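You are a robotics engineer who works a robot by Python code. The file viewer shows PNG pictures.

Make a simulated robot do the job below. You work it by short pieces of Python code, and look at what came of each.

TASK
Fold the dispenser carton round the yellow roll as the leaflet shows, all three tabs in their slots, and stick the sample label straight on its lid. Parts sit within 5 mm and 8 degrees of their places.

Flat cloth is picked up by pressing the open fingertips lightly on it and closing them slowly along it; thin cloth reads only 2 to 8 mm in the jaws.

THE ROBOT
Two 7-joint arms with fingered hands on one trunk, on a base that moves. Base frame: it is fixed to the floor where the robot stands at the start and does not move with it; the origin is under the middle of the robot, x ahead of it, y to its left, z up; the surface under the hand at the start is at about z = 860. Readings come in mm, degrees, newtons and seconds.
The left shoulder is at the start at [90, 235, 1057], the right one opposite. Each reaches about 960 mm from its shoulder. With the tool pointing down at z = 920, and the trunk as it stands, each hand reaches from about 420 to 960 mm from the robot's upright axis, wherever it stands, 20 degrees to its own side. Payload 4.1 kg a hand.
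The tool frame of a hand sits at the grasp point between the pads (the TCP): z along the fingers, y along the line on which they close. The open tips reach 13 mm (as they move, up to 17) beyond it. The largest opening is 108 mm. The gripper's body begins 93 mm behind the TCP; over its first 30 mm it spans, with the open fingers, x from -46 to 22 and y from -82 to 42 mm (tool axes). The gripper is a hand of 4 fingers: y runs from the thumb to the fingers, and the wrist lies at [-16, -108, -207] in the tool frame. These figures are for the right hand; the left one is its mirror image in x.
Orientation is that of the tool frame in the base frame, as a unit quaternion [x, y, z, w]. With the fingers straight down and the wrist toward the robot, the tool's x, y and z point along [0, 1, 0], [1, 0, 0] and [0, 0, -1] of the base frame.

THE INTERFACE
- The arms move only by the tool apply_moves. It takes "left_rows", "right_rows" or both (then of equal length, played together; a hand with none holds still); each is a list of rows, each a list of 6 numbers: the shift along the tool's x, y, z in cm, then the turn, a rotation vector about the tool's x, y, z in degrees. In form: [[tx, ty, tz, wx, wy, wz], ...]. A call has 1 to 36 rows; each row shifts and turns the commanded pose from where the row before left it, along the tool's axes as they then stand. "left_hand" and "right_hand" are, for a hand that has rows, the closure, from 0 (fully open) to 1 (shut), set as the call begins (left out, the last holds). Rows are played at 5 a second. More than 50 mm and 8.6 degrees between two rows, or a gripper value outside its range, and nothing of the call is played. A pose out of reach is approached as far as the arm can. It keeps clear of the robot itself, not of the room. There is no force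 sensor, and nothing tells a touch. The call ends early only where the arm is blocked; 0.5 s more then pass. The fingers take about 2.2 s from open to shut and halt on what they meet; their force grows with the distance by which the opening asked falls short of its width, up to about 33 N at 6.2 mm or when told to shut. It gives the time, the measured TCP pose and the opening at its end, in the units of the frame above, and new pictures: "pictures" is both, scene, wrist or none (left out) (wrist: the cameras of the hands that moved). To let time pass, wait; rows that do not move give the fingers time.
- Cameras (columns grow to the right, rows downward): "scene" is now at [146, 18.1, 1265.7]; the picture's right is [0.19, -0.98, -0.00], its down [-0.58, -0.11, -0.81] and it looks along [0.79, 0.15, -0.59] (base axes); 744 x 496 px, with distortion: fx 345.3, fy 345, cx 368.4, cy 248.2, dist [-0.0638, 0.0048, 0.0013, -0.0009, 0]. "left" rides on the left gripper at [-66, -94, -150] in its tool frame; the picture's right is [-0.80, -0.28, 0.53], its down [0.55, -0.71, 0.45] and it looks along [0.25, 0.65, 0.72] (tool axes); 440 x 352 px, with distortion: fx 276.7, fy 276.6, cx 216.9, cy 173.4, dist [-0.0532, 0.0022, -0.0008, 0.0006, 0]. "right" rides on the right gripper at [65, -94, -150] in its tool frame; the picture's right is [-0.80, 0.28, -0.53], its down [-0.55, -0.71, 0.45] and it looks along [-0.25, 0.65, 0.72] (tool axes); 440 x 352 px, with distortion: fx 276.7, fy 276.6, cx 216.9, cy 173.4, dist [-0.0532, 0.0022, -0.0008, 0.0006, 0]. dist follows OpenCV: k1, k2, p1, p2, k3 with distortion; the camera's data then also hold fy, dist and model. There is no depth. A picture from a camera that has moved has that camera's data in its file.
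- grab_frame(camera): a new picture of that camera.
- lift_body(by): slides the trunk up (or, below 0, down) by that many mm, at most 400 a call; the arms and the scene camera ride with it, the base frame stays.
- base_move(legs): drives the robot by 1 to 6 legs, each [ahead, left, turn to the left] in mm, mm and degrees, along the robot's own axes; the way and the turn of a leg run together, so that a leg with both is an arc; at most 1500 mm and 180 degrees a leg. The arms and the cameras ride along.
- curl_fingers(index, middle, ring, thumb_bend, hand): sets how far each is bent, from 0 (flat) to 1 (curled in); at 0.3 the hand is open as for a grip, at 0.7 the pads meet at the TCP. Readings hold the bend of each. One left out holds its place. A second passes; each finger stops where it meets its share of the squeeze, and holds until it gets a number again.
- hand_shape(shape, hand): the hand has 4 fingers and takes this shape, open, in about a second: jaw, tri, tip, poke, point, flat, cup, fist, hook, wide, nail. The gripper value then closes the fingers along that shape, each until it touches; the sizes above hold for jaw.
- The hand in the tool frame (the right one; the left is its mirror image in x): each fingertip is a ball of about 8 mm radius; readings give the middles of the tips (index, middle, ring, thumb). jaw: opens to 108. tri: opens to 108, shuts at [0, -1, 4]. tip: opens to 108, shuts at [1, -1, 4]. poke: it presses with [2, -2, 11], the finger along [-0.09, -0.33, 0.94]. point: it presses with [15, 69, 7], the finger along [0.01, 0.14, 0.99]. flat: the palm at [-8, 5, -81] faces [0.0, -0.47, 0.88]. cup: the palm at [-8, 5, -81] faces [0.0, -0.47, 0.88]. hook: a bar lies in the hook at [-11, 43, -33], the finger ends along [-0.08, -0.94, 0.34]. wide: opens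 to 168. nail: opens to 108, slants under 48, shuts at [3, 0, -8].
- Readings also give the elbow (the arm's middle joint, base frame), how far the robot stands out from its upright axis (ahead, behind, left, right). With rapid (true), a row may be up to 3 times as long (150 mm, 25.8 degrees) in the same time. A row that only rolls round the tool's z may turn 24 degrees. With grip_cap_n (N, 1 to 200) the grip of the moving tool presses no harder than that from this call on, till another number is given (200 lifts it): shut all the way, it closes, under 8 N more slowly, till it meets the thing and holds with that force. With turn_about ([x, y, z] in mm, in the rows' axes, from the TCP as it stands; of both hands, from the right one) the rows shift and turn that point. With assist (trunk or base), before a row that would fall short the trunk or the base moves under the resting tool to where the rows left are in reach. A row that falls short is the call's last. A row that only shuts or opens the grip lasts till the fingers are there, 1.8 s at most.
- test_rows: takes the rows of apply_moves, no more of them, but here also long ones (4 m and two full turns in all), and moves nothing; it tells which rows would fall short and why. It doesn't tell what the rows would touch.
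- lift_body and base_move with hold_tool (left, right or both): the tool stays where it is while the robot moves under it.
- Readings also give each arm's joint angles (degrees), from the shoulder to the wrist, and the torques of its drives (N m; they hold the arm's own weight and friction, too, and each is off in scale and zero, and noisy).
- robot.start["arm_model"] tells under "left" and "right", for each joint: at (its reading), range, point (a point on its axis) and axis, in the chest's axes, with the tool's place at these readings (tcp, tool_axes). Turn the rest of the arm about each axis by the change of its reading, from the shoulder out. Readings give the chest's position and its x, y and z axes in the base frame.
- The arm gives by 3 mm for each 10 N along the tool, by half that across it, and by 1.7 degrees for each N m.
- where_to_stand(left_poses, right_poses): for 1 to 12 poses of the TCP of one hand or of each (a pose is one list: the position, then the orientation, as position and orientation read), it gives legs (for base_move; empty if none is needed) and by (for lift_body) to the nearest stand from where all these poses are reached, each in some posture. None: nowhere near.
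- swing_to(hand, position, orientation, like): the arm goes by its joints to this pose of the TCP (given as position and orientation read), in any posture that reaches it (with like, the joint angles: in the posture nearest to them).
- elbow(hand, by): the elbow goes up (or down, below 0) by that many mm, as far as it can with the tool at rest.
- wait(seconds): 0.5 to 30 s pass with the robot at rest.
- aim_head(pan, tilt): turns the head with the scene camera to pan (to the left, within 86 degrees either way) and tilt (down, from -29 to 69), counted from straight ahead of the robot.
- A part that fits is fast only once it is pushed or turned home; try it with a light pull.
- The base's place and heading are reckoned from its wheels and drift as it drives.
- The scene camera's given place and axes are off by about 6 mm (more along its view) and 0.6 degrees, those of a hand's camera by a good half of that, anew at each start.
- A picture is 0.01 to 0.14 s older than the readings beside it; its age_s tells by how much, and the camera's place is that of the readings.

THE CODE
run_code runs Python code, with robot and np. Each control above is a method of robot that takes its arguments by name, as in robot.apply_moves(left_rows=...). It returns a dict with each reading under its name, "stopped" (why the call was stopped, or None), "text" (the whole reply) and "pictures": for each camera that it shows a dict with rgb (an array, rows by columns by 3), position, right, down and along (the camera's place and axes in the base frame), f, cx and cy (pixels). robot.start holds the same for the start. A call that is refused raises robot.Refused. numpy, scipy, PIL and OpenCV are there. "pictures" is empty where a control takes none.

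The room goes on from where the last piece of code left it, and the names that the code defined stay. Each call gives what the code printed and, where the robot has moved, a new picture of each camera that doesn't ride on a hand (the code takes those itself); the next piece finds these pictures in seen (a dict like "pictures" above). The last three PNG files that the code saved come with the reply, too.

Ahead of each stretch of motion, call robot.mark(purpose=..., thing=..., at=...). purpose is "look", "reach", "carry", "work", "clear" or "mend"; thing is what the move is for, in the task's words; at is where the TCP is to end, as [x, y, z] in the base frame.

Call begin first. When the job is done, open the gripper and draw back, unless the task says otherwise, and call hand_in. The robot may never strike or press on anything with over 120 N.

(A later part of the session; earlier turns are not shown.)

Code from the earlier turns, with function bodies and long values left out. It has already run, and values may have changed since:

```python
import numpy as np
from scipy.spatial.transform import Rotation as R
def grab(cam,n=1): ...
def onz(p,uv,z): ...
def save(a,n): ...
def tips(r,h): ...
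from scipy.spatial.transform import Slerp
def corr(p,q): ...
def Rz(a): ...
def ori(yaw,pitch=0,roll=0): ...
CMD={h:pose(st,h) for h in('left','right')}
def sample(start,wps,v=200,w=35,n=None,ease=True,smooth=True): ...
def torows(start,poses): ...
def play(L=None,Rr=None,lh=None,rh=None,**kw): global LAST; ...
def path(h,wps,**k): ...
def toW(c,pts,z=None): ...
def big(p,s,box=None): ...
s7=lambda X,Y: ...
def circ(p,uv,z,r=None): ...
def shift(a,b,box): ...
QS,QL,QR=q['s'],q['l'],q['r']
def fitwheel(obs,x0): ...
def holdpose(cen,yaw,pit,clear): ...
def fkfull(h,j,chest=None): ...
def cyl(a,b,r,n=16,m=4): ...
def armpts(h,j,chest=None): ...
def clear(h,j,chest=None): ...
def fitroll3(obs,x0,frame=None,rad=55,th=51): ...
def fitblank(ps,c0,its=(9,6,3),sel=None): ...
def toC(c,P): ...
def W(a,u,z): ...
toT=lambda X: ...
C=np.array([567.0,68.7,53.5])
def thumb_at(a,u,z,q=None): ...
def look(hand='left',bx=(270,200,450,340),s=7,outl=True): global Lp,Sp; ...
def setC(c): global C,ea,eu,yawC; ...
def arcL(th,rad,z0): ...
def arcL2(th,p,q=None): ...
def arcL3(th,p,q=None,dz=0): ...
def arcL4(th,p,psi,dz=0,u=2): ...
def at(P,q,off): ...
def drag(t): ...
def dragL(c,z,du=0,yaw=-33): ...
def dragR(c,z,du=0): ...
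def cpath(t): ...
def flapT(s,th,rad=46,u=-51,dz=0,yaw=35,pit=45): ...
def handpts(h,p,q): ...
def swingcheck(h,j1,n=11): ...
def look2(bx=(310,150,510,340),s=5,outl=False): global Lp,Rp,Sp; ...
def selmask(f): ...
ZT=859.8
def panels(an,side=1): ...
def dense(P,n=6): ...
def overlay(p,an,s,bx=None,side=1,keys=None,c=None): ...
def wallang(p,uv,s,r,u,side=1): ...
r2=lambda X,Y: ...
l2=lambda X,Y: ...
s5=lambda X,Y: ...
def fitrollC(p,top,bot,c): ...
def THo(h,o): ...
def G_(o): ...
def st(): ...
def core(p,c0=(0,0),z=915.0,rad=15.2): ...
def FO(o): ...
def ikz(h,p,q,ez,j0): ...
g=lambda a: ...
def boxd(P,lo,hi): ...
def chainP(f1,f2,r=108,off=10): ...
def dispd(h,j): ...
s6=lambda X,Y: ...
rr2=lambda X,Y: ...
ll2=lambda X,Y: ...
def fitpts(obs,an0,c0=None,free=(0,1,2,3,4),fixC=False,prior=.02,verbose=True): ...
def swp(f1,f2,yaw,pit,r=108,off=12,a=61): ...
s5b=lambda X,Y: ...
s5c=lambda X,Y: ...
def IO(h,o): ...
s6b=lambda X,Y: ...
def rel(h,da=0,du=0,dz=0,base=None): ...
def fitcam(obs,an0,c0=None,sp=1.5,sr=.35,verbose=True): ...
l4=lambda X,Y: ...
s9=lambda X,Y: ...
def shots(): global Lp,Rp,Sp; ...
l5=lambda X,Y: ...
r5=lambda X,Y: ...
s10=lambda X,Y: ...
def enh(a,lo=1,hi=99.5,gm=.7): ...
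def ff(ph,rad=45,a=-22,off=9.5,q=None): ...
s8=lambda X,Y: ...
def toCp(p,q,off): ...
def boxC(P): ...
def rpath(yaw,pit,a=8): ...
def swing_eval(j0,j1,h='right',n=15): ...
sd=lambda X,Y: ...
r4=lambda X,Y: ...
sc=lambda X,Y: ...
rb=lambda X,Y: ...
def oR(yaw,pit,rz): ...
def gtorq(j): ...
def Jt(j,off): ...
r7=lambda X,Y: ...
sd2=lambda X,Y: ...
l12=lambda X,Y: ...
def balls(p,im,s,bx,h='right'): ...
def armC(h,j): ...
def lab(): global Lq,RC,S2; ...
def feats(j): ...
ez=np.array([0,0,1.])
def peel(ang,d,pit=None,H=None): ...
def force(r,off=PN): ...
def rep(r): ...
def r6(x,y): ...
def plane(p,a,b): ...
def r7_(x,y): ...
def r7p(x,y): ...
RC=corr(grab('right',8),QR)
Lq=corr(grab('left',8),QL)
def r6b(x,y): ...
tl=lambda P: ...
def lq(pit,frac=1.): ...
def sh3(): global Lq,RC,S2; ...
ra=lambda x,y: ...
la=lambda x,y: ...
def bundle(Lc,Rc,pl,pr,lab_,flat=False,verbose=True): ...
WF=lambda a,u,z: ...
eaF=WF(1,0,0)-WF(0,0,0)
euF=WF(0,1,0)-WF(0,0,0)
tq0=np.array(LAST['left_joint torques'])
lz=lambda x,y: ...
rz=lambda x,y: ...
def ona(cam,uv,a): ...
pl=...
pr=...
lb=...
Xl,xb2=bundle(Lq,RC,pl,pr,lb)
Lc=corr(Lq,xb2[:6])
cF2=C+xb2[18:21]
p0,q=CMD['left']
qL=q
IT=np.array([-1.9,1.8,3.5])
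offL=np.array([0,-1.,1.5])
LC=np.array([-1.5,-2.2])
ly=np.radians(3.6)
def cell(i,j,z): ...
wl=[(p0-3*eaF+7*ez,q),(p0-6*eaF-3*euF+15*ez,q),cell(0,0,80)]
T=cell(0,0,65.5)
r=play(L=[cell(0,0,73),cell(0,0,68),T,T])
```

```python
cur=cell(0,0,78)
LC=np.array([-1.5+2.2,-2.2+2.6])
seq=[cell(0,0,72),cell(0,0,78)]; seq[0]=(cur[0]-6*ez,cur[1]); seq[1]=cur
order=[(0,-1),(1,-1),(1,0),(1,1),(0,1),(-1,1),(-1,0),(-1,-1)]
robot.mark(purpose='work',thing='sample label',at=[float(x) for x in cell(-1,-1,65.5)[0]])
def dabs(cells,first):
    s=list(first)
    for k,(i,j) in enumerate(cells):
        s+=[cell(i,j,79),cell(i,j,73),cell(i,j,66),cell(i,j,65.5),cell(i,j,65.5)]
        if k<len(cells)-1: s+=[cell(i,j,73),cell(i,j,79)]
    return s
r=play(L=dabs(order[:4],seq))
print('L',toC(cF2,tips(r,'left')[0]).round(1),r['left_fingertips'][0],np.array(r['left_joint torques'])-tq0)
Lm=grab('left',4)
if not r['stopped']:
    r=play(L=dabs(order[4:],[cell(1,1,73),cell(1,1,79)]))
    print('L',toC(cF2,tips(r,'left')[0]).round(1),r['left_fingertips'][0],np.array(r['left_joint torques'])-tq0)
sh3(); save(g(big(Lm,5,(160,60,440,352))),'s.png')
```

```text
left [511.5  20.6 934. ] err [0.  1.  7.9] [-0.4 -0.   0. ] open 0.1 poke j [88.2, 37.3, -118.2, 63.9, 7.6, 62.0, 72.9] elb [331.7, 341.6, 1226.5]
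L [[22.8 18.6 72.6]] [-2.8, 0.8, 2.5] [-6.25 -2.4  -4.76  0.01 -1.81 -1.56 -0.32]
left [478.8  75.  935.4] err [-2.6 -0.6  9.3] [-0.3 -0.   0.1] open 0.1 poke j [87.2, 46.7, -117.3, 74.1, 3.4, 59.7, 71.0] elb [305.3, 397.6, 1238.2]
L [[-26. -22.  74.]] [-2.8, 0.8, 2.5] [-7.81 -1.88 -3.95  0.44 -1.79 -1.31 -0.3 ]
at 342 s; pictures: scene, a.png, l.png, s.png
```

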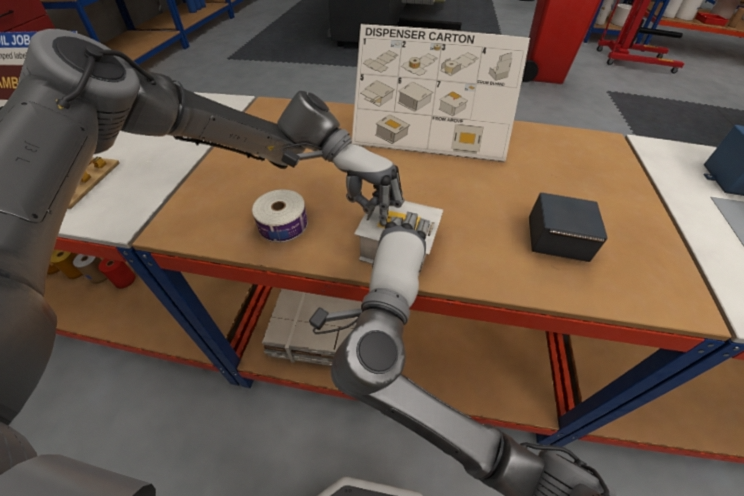

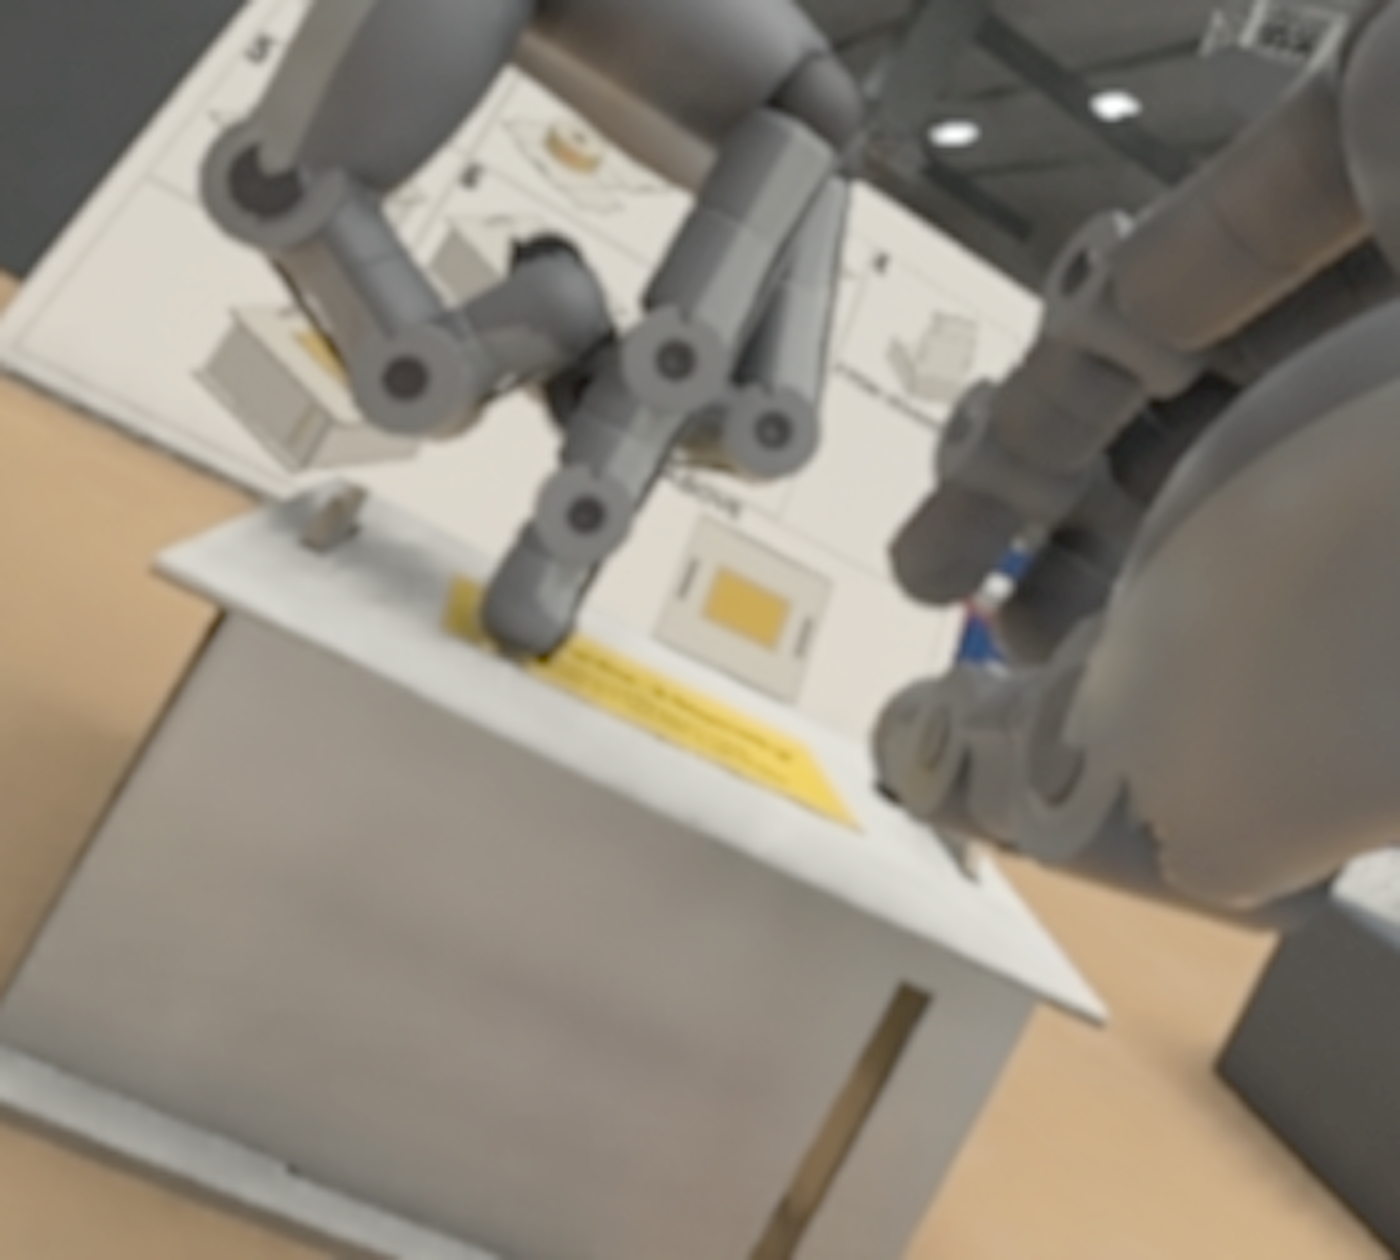

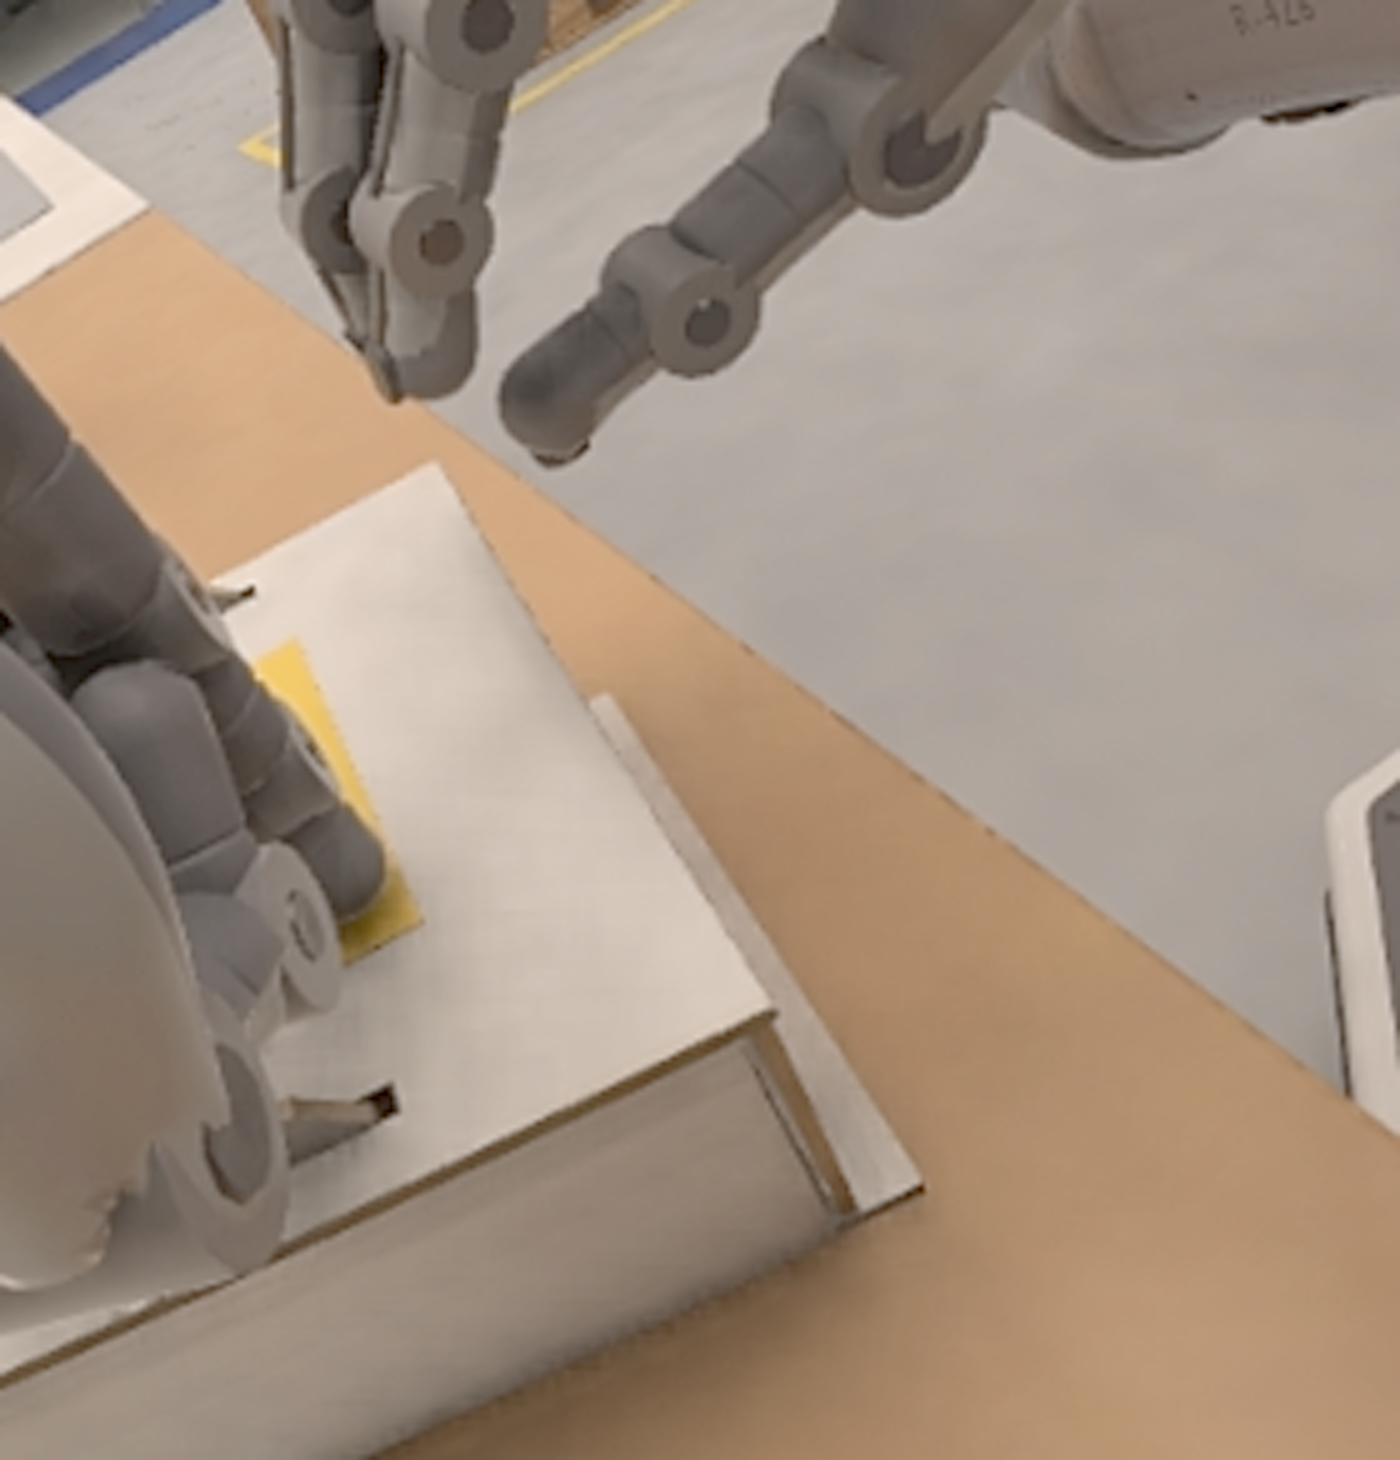

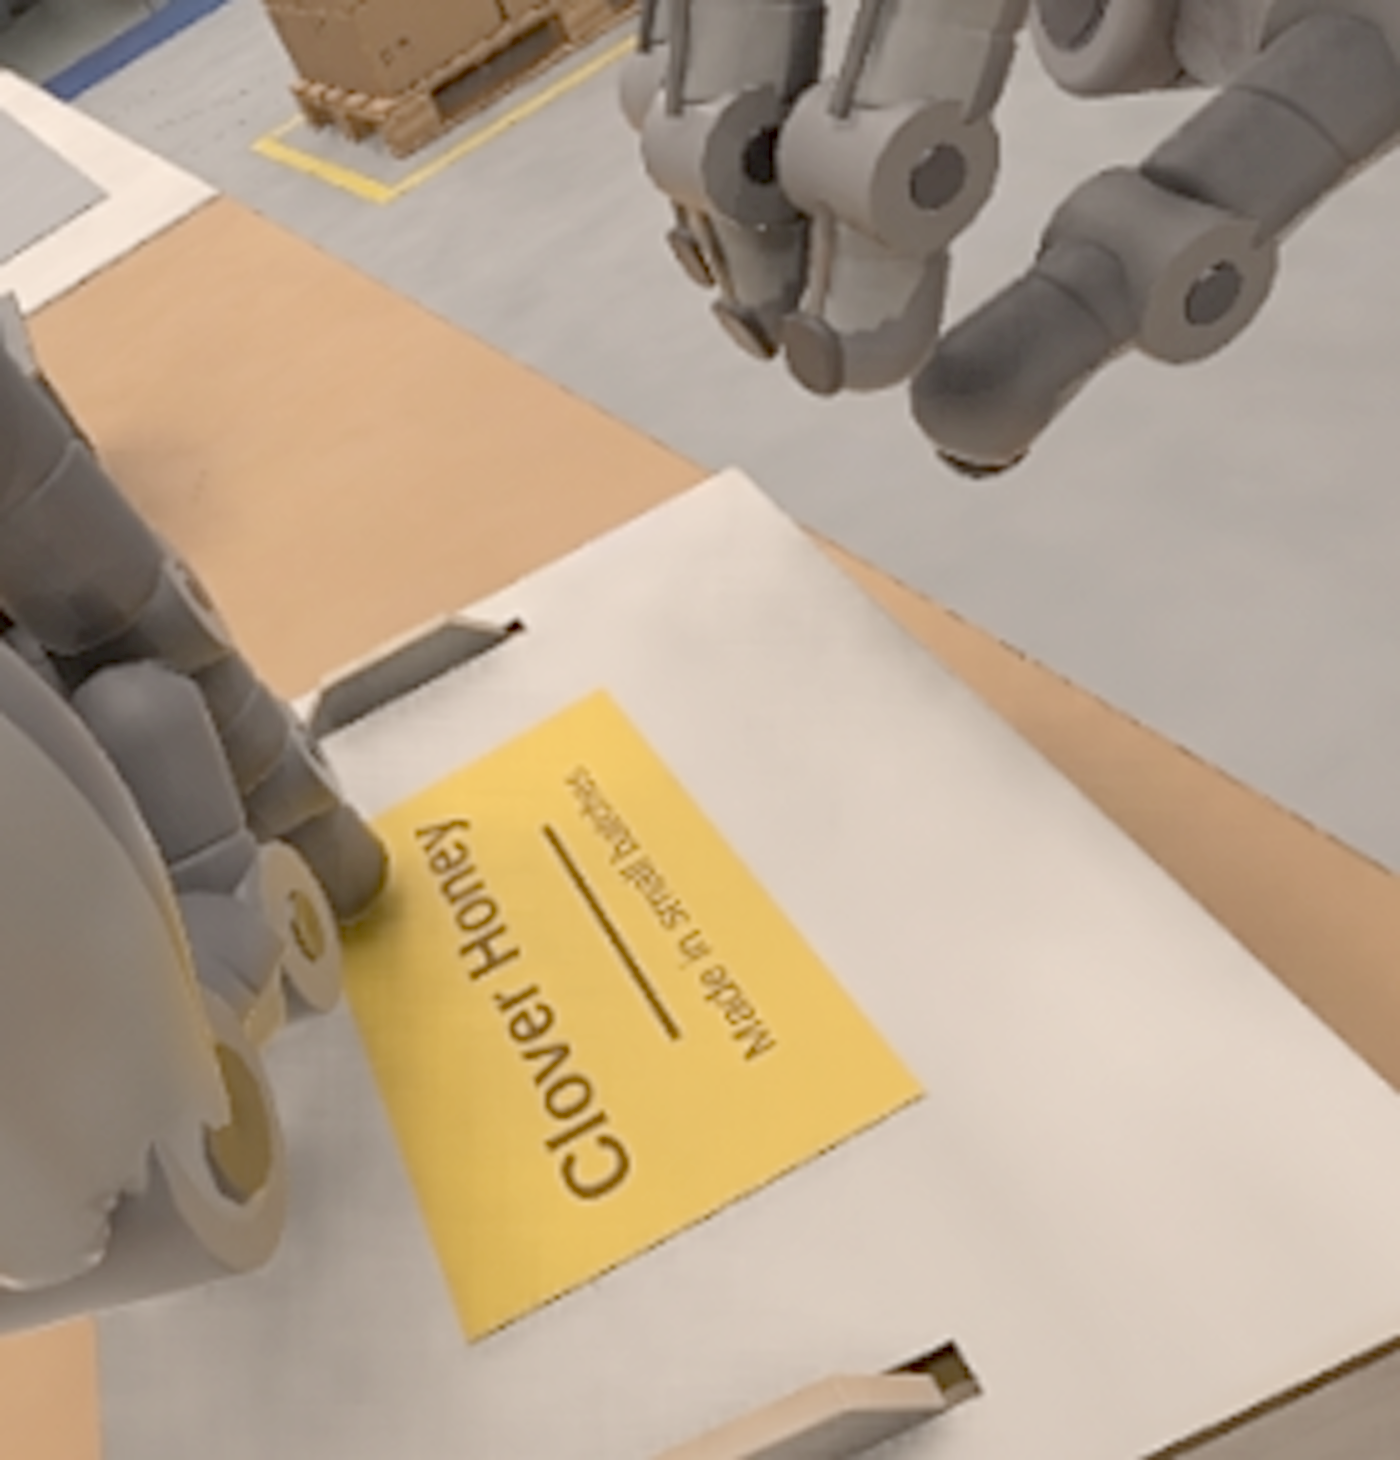

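```python
Lb=grab('left',8); Rb=grab('right',8)
p0,q=CMD['left']; T=(p0+4*eaF+5*euF+2*ez,q)
robot.mark(purpose='work',thing='sample label',at=[float(x) for x in T[0]])
r=play(L=path('left',[T],n=3))
print('L',toC(cF2,tips(r,'left')[0]).round(1),r['left_fingertips'][0],np.array(r['left_joint torques'])-tq0)
La=grab('left',8); Ra=grab('right',8)
save(np.hstack([g(big(Lb,6,(200,140,360,310))),g(big(La,6,(200,140,360,310)))]),'l.png')
save(np.vstack([g(big(Rb,7,(40,185,250,310))),g(big(Ra,7,(40,185,250,310)))]),'a.png')
```

```text
left [483.6  72.  935.2] err [-2.1  1.1  7.1] [-0.3  0.1  0. ] open 0.1 poke j [87.3, 45.8, -117.3, 72.8, 3.6, 60.3, 71.3] elb [307.0, 393.8, 1239.2]
L [[-25.7 -17.3  73.1]] [-3.3, -1.2, 2.6] [-5.24 -1.88 -2.   -0.48 -0.91 -1.38 -0.27]
at 342 s; pictures: scene, l.png, a.png
```

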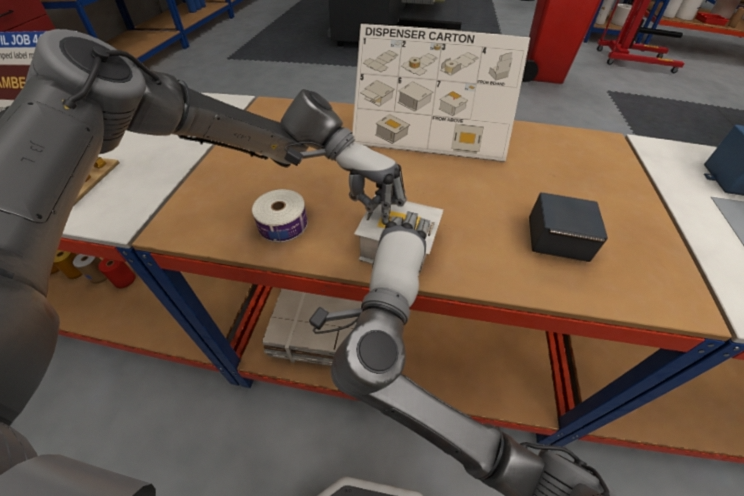

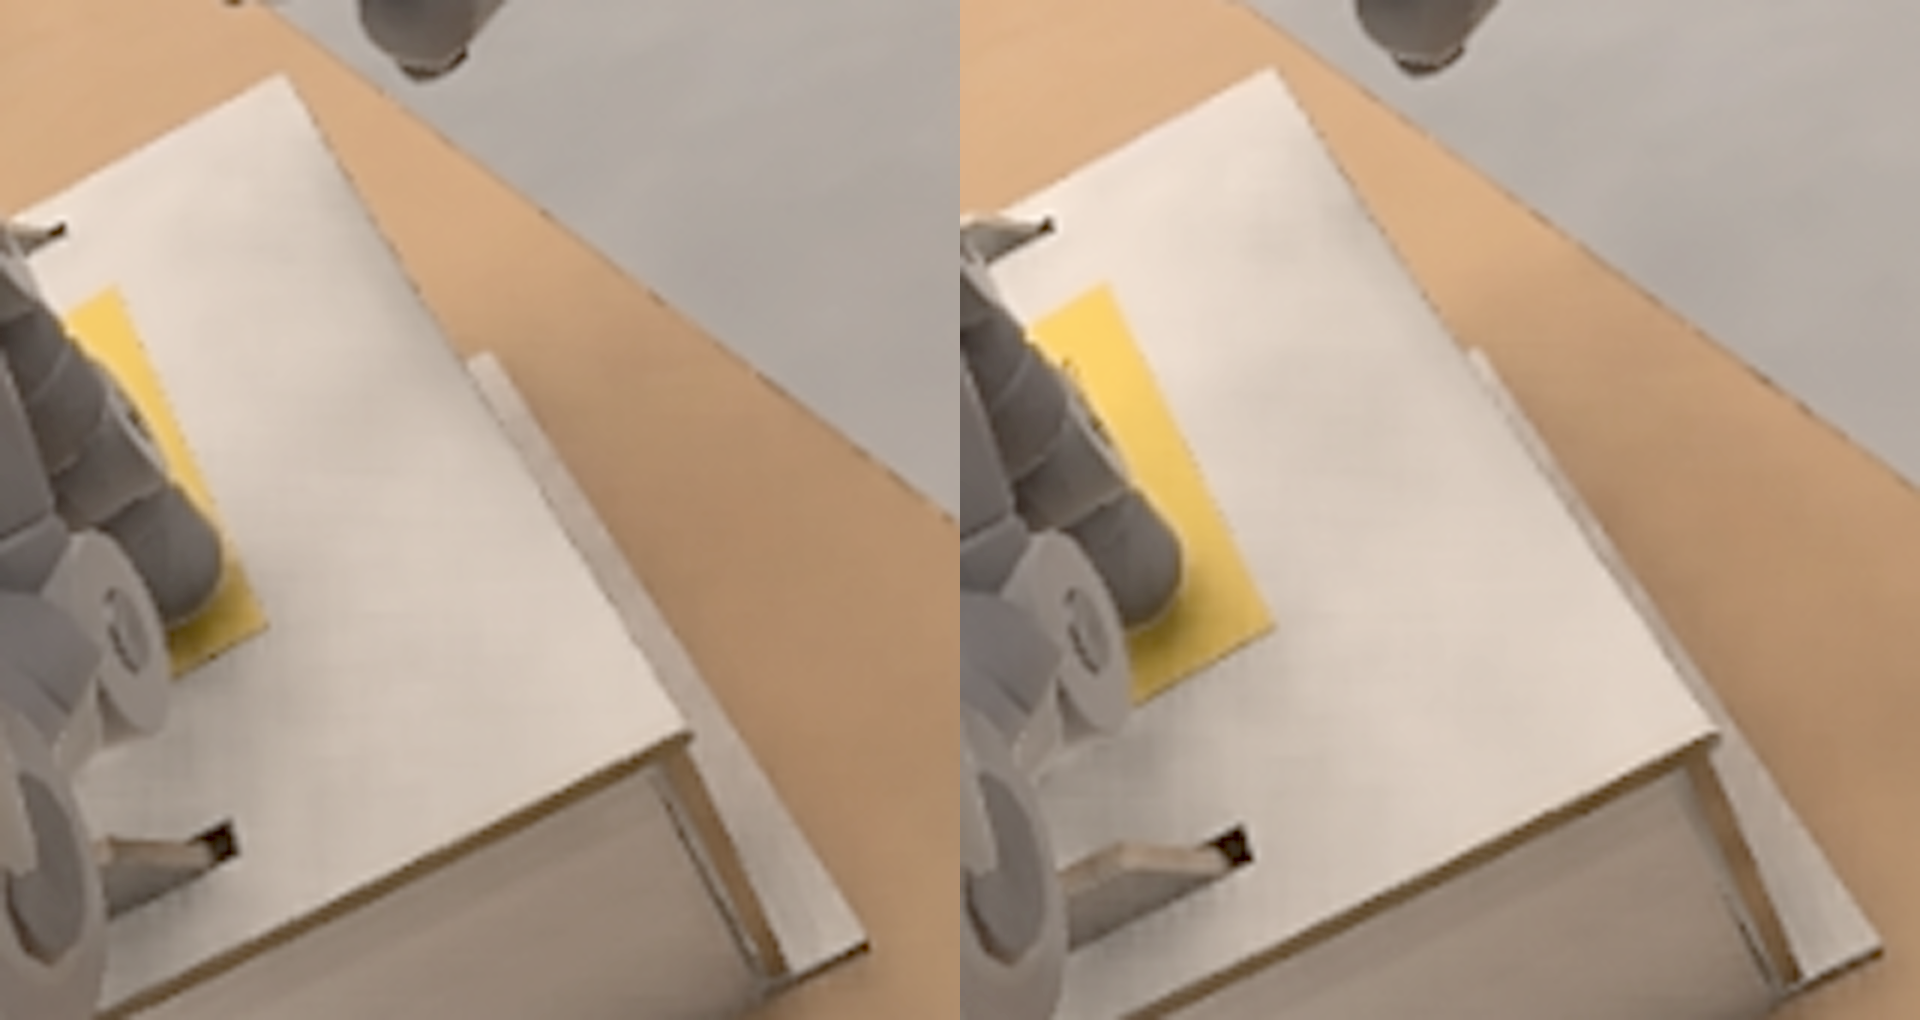

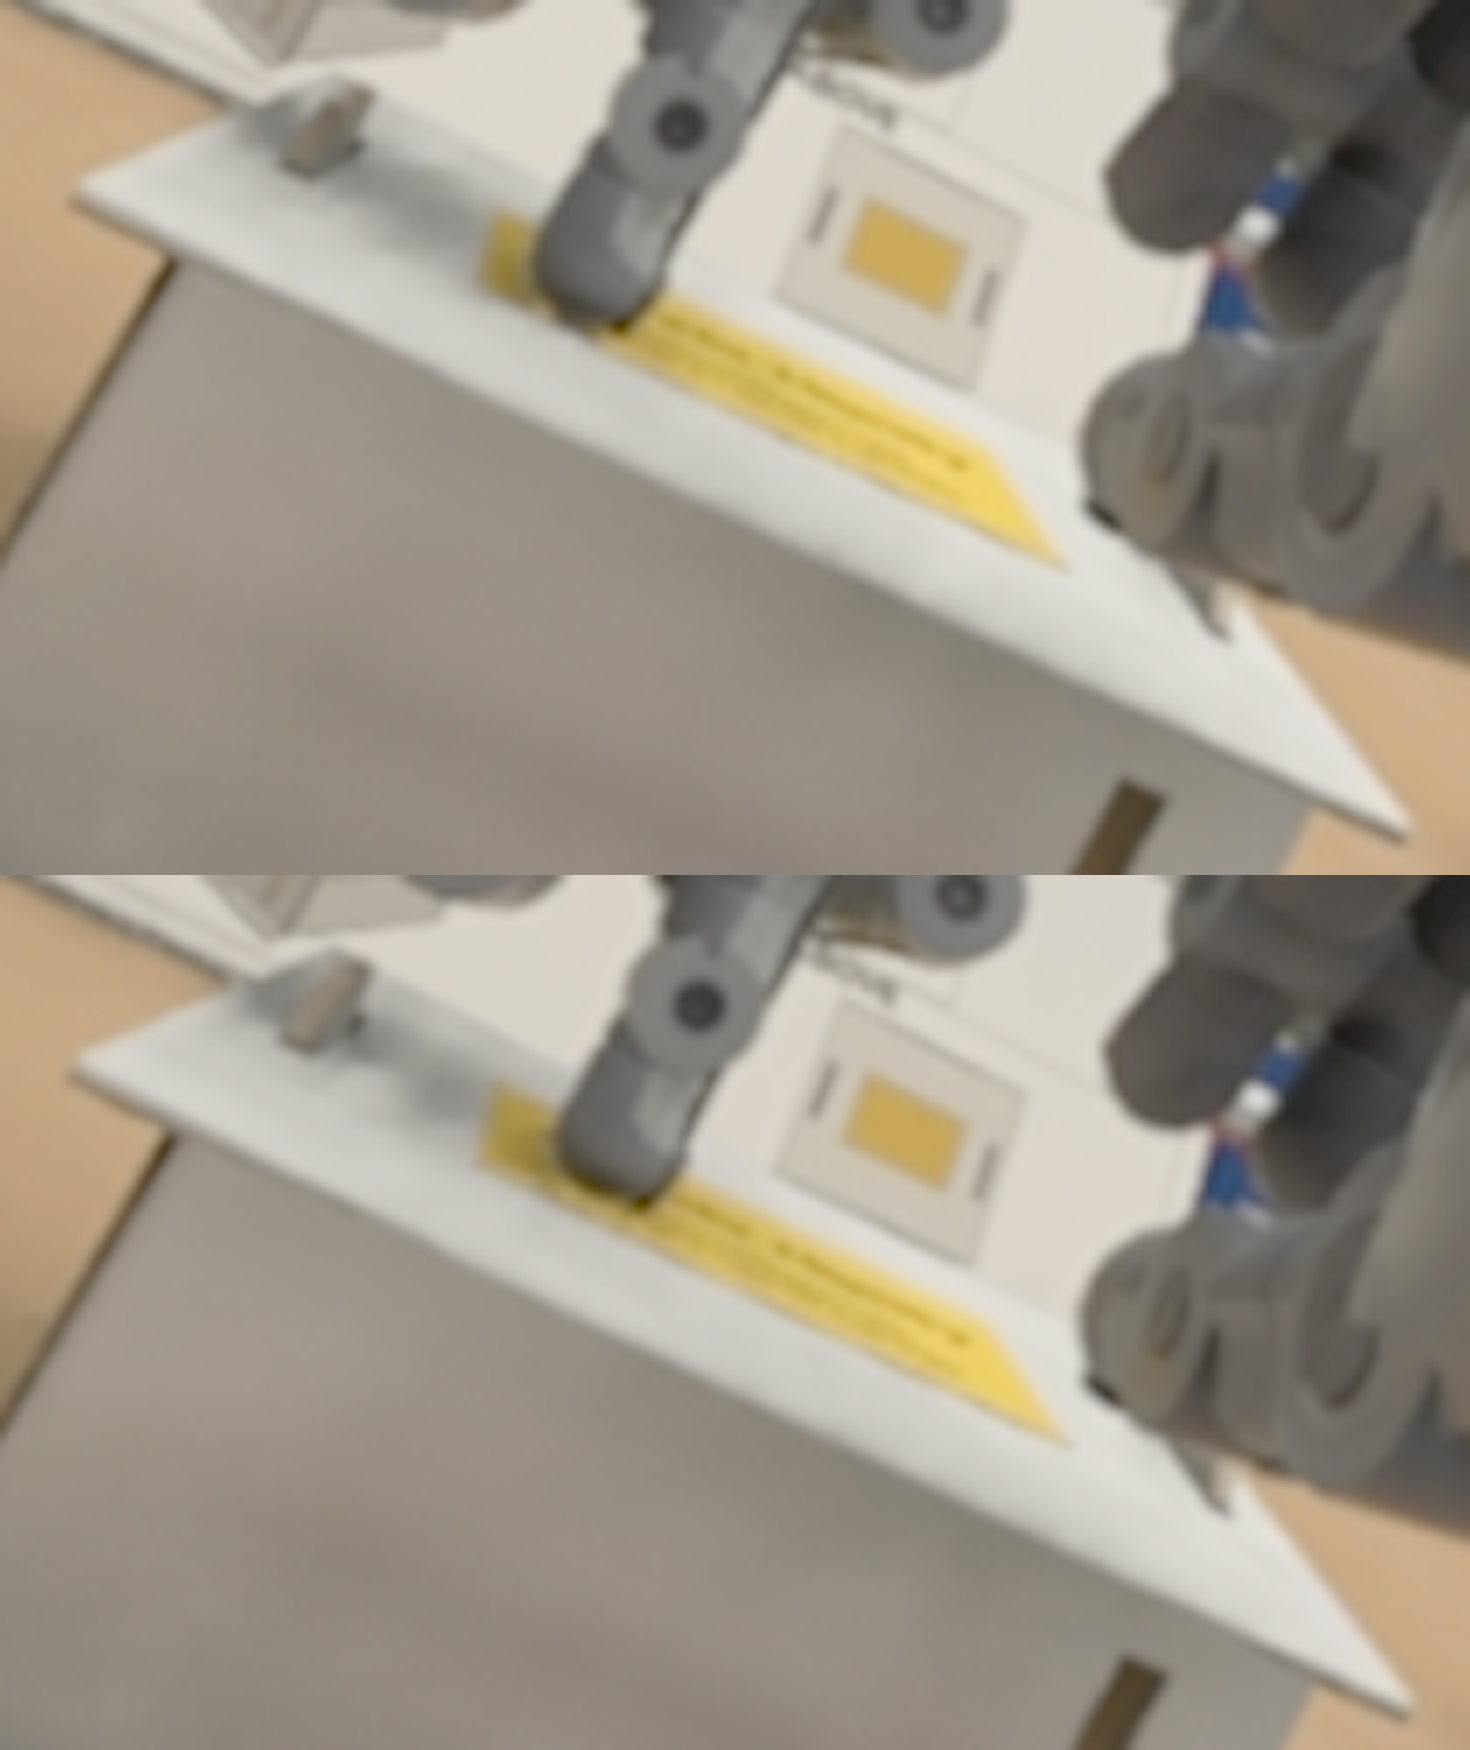

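```python
p0,q=CMD['left']; pr0,qr=CMD['right']
EL=(np.array([440,235,1075.]),ori(-60,18))
sl=Slerp([0,1],R.concatenate([q,EL[1]]))
wl=[(p0+22*ez,q),(p0+np.array([-5,35,85.]),sl(.25)),EL]
ER=(np.array([340,-210,1040.]),ori(0,45))
sr=Slerp([0,1],R.concatenate([qr,ER[1]]))
wr=[(pr0+np.array([-35,-35,35.]),sr(.25)),ER]
Lp_=sample(CMD['left'],wl,v=140,w=30); Rp_=sample(CMD['right'],wr,v=150,w=30)
N=max(len(Lp_),len(Rp_)); Lp_+=[Lp_[-1]]*(N-len(Lp_)); Rp_+=[Rp_[-1]]*(N-len(Rp_))
t=robot.test_rows(left_rows=torows(CMD['left'],Lp_),right_rows=torows(CMD['right'],Rp_))['text']; print(N,t[:500])
if t.startswith('every row'):
    robot.mark(purpose='clear',thing='dispenser carton',at=[float(x) for x in EL[0]])
    r=play(L=Lp_,Rr=Rp_,rh=0)
    r=robot.hand_shape(shape='jaw',hand='left'); LAST=r
    print(r['left_opening'],r['right_opening'],r['left_shape'])
    S2=corr(grab('scene',16),QS); save(g(big(S2,12,(345,180,455,280))),'s.png')
    Lq=corr(grab('left',8),QL); RC=corr(grab('right',8),QR); save(g(big(Lq,3)),'l.png'); save(g(big(RC,3)),'a.png')
```

```text
11 right hand would fall short: row 8, 9, 10, 11 (row 8: joint 4 at its end (1 is at the shoulder); short by 11.0 mm and 1.0 degrees; the last pose is in reach with the trunk moved by 100.0 mm; with assist the robot looks for a place from which the rows are in reach)
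left fingertips at the last pose, as now bent (base frame): [[436.0, 233.0, 1074.0], [437.0, 257.0, 1124.0], [449.0, 271.0, 1131.0], [424.0, 247.0, 1118.0]]
right fingertips at the last pose, as now bent (base frame): [[351.0, -203.0,
at 342 s; pictures: scene
```

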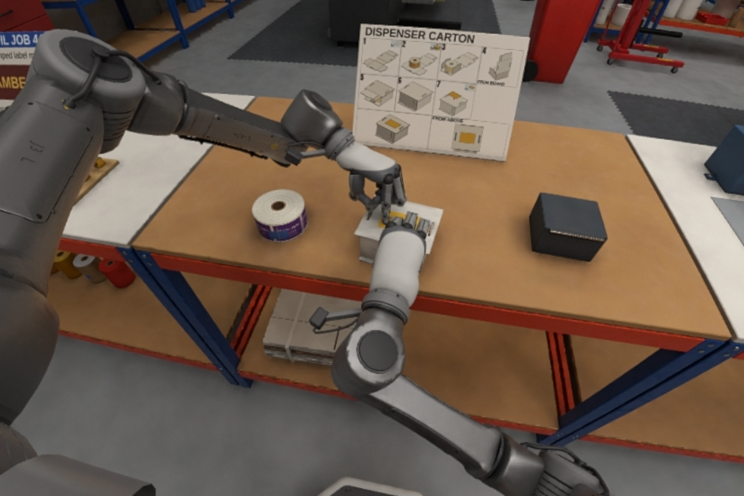

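```python
pr0,qr0=CMD['right']
ER=(np.array([400.,-150,1010]),ori(0,48))
sr=Slerp([0,1],R.concatenate([qr0,ER[1]]))
wr=[(pr0+np.array([-14,-45,25.]),sr(.3)),ER]
Lp_=path('left',wl); Rp_=path('right',wr,n=len(Lp_))
print(len(Lp_),len(Rp_))
r=robot.test_rows(left_rows=torows(CMD['left'],Lp_),right_rows=torows(CMD['right'],Rp_)); print(r['text'][:900])
for a,b in zip(Lp_,Rp_): print(a[0].round(),b[0].round())
p=grab('scene'); save(big(p,2),'s.png')
```

```text
9 9
every row is in reach
left fingertips at the last pose, as now bent (base frame): [[436.0, 233.0, 1074.0], [437.0, 257.0, 1124.0], [449.0, 271.0, 1131.0], [424.0, 247.0, 1118.0]]
right fingertips at the last pose, as now bent (base frame): [[411.0, -143.0, 1018.0], [411.0, -161.0, 1017.0], [409.0, -179.0, 1021.0], [394.0, -151.0, 999.0]]
[486.  71. 946.] [409.  25. 969.]
[484.  81. 981.] [401.   5. 981.]
[ 481.  103. 1011.] [399. -17. 989.]
[ 477.  124. 1029.] [399. -39. 995.]
[ 471.  145. 1045.] [ 399.  -62. 1000.]
[ 464.  169. 1059.] [ 399.  -86. 1005.]
[ 455.  194. 1069.] [ 399. -111. 1008.]
[ 445.  221. 1074.] [ 400. -137. 1010.]
[ 440.  235. 1075.] [ 400. -150. 1010.]
at 342 s; pictures: scene, s.png
```

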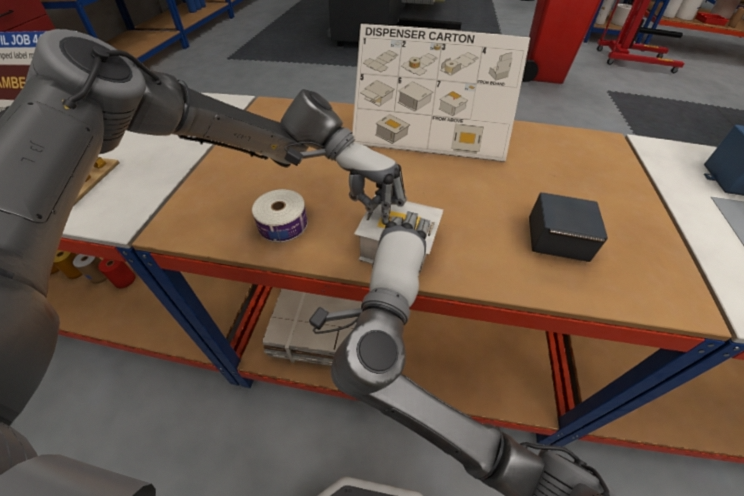

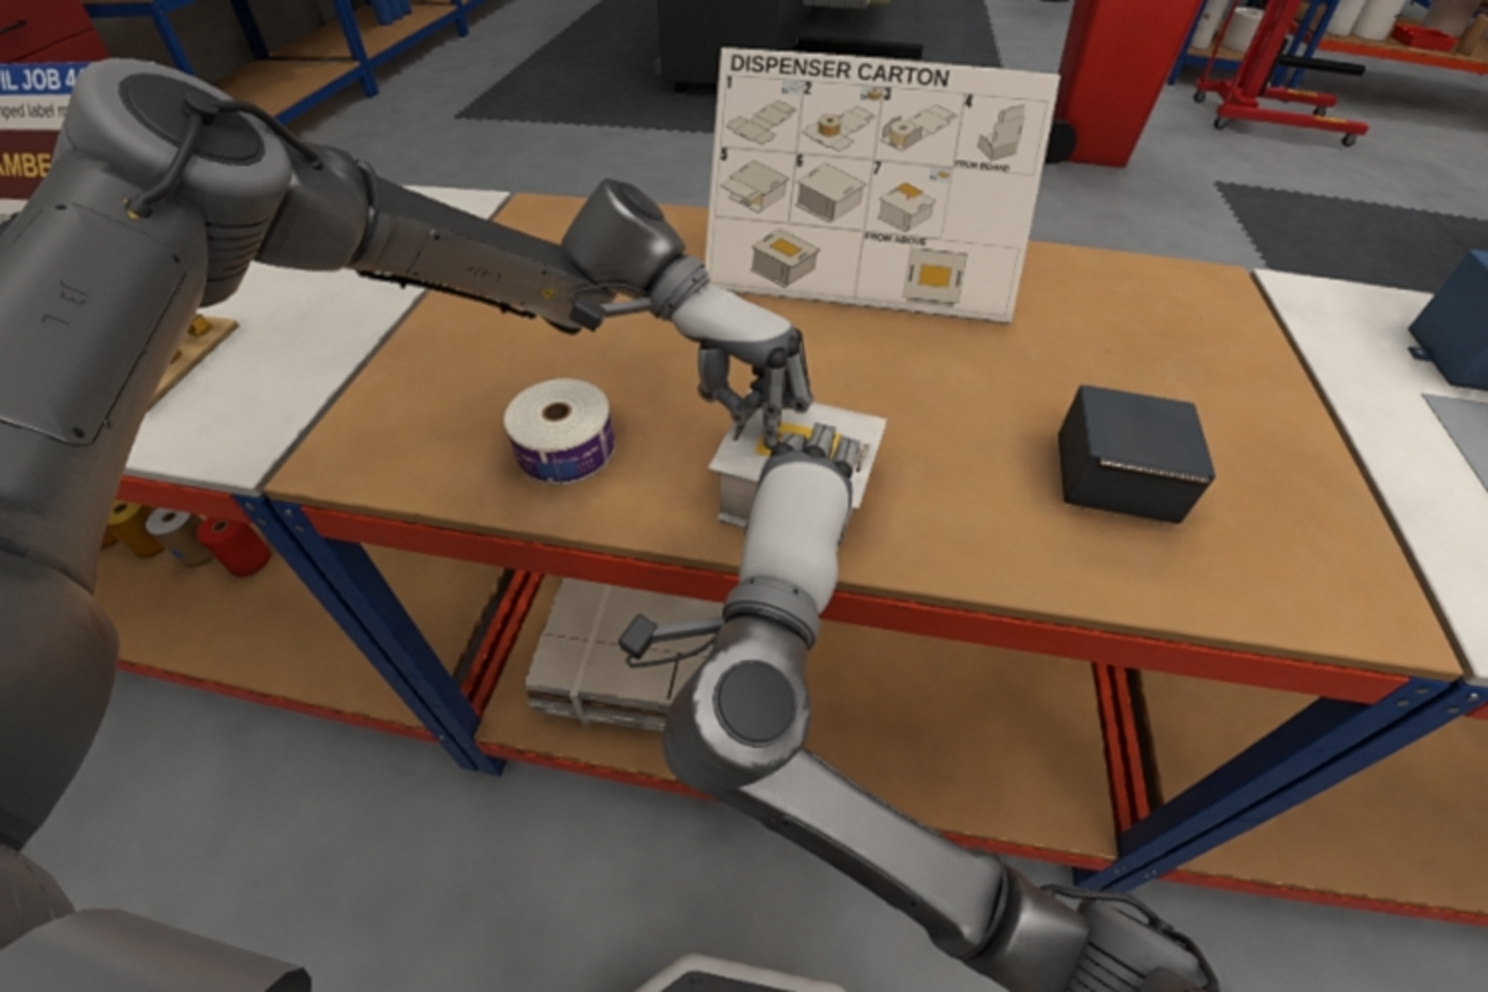

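```python
robot.mark(purpose='clear',thing='dispenser carton with sample label',at=[440,235,1075])
r=play(L=Lp_,Rr=Rp_,rh=0)
if not r['stopped']:
    r=robot.hand_shape(shape='jaw',hand='left'); print(r['text'][:900])
pS=grab('scene',4); pL=grab('left',3); pR=grab('right',3)
save(big(pS,9,(340,180,460,290)),'s.png')
save(np.hstack([big(pL,2),big(pR,2)]),'h.png')
save(big(pS,10,(350,20,535,170))[::2,::2].copy(),'leaf.png')
```

```text
left [ 435.9  235.8 1076.2] err [-4.1  0.8  1.2] [-0.2 -0.2 -0.1] open 0.1 poke j [107.1, 89.6, -126.2, 115.8, -6.0, 20.1, 93.3] elb [98.0, 563.7, 1352.8]
right [ 401.5 -152.3 1008.7] err [ 1.5 -2.3 -1.3] [ 0.1 -0.5 -0.1] open 105.8 jaw j [14.0, 31.9, -47.6, 139.2, -40.7, -75.9, 59.7] elb [53.4, -416.5, 877.5]
time_s: 345.8
left_position: [435.8, 235.5, 1076.1]
left_orientation: [0.954, 0.254, 0.042, 0.153]
left_opening: 101.5
left_shape: jaw
left_bend: [0.32, 0.36, 0.35, 0.31]
left_fingertips: [[-8.1, 57.4, 4.8], [9.8, 53.1, 4.5], [27.5, 55.9, 2.1], [6.4, -58.8, 2.9]]
left_joint angles: [107.1, 89.5, -126.2, 115.8, -6.0, 20.2, 93.3]
left_joint torques: [16.51, -0.39, 8.6, -1.58, 0.61, -0.32, -0.1]
left_elbow: [98.8, 567.4, 1353.4]
right_position: [401.5, -152.2, 1008.7]
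right_orientation: [0.646, 0.644, 0.291, 0.29]
right_opening: 105.8
right_shape: jaw
right_bend: [0.31, 0.3, 0.3, 0.3]
right_fingertips: [[8.8, 59.0, 4.7], [-10.3, 62.4, 3.9], [-28.1, 61.9, -0.1], [-8.7, -61.2, 2.3]]
right_joint angles: [14.0, 31.9, -47.7, 139.2, -40.8, -75.9, 59.7]
right_joint torques: [9.63, 5.07, 5.12, 7.45, -1.32, 0.61, 0.04]
right_elbow: [53.4, -416.5, 877.5]
trunk travel left (down, up): [-706.0, 234.0]
at 346 s; pictures: scene, s.png, h.png, leaf.png
```

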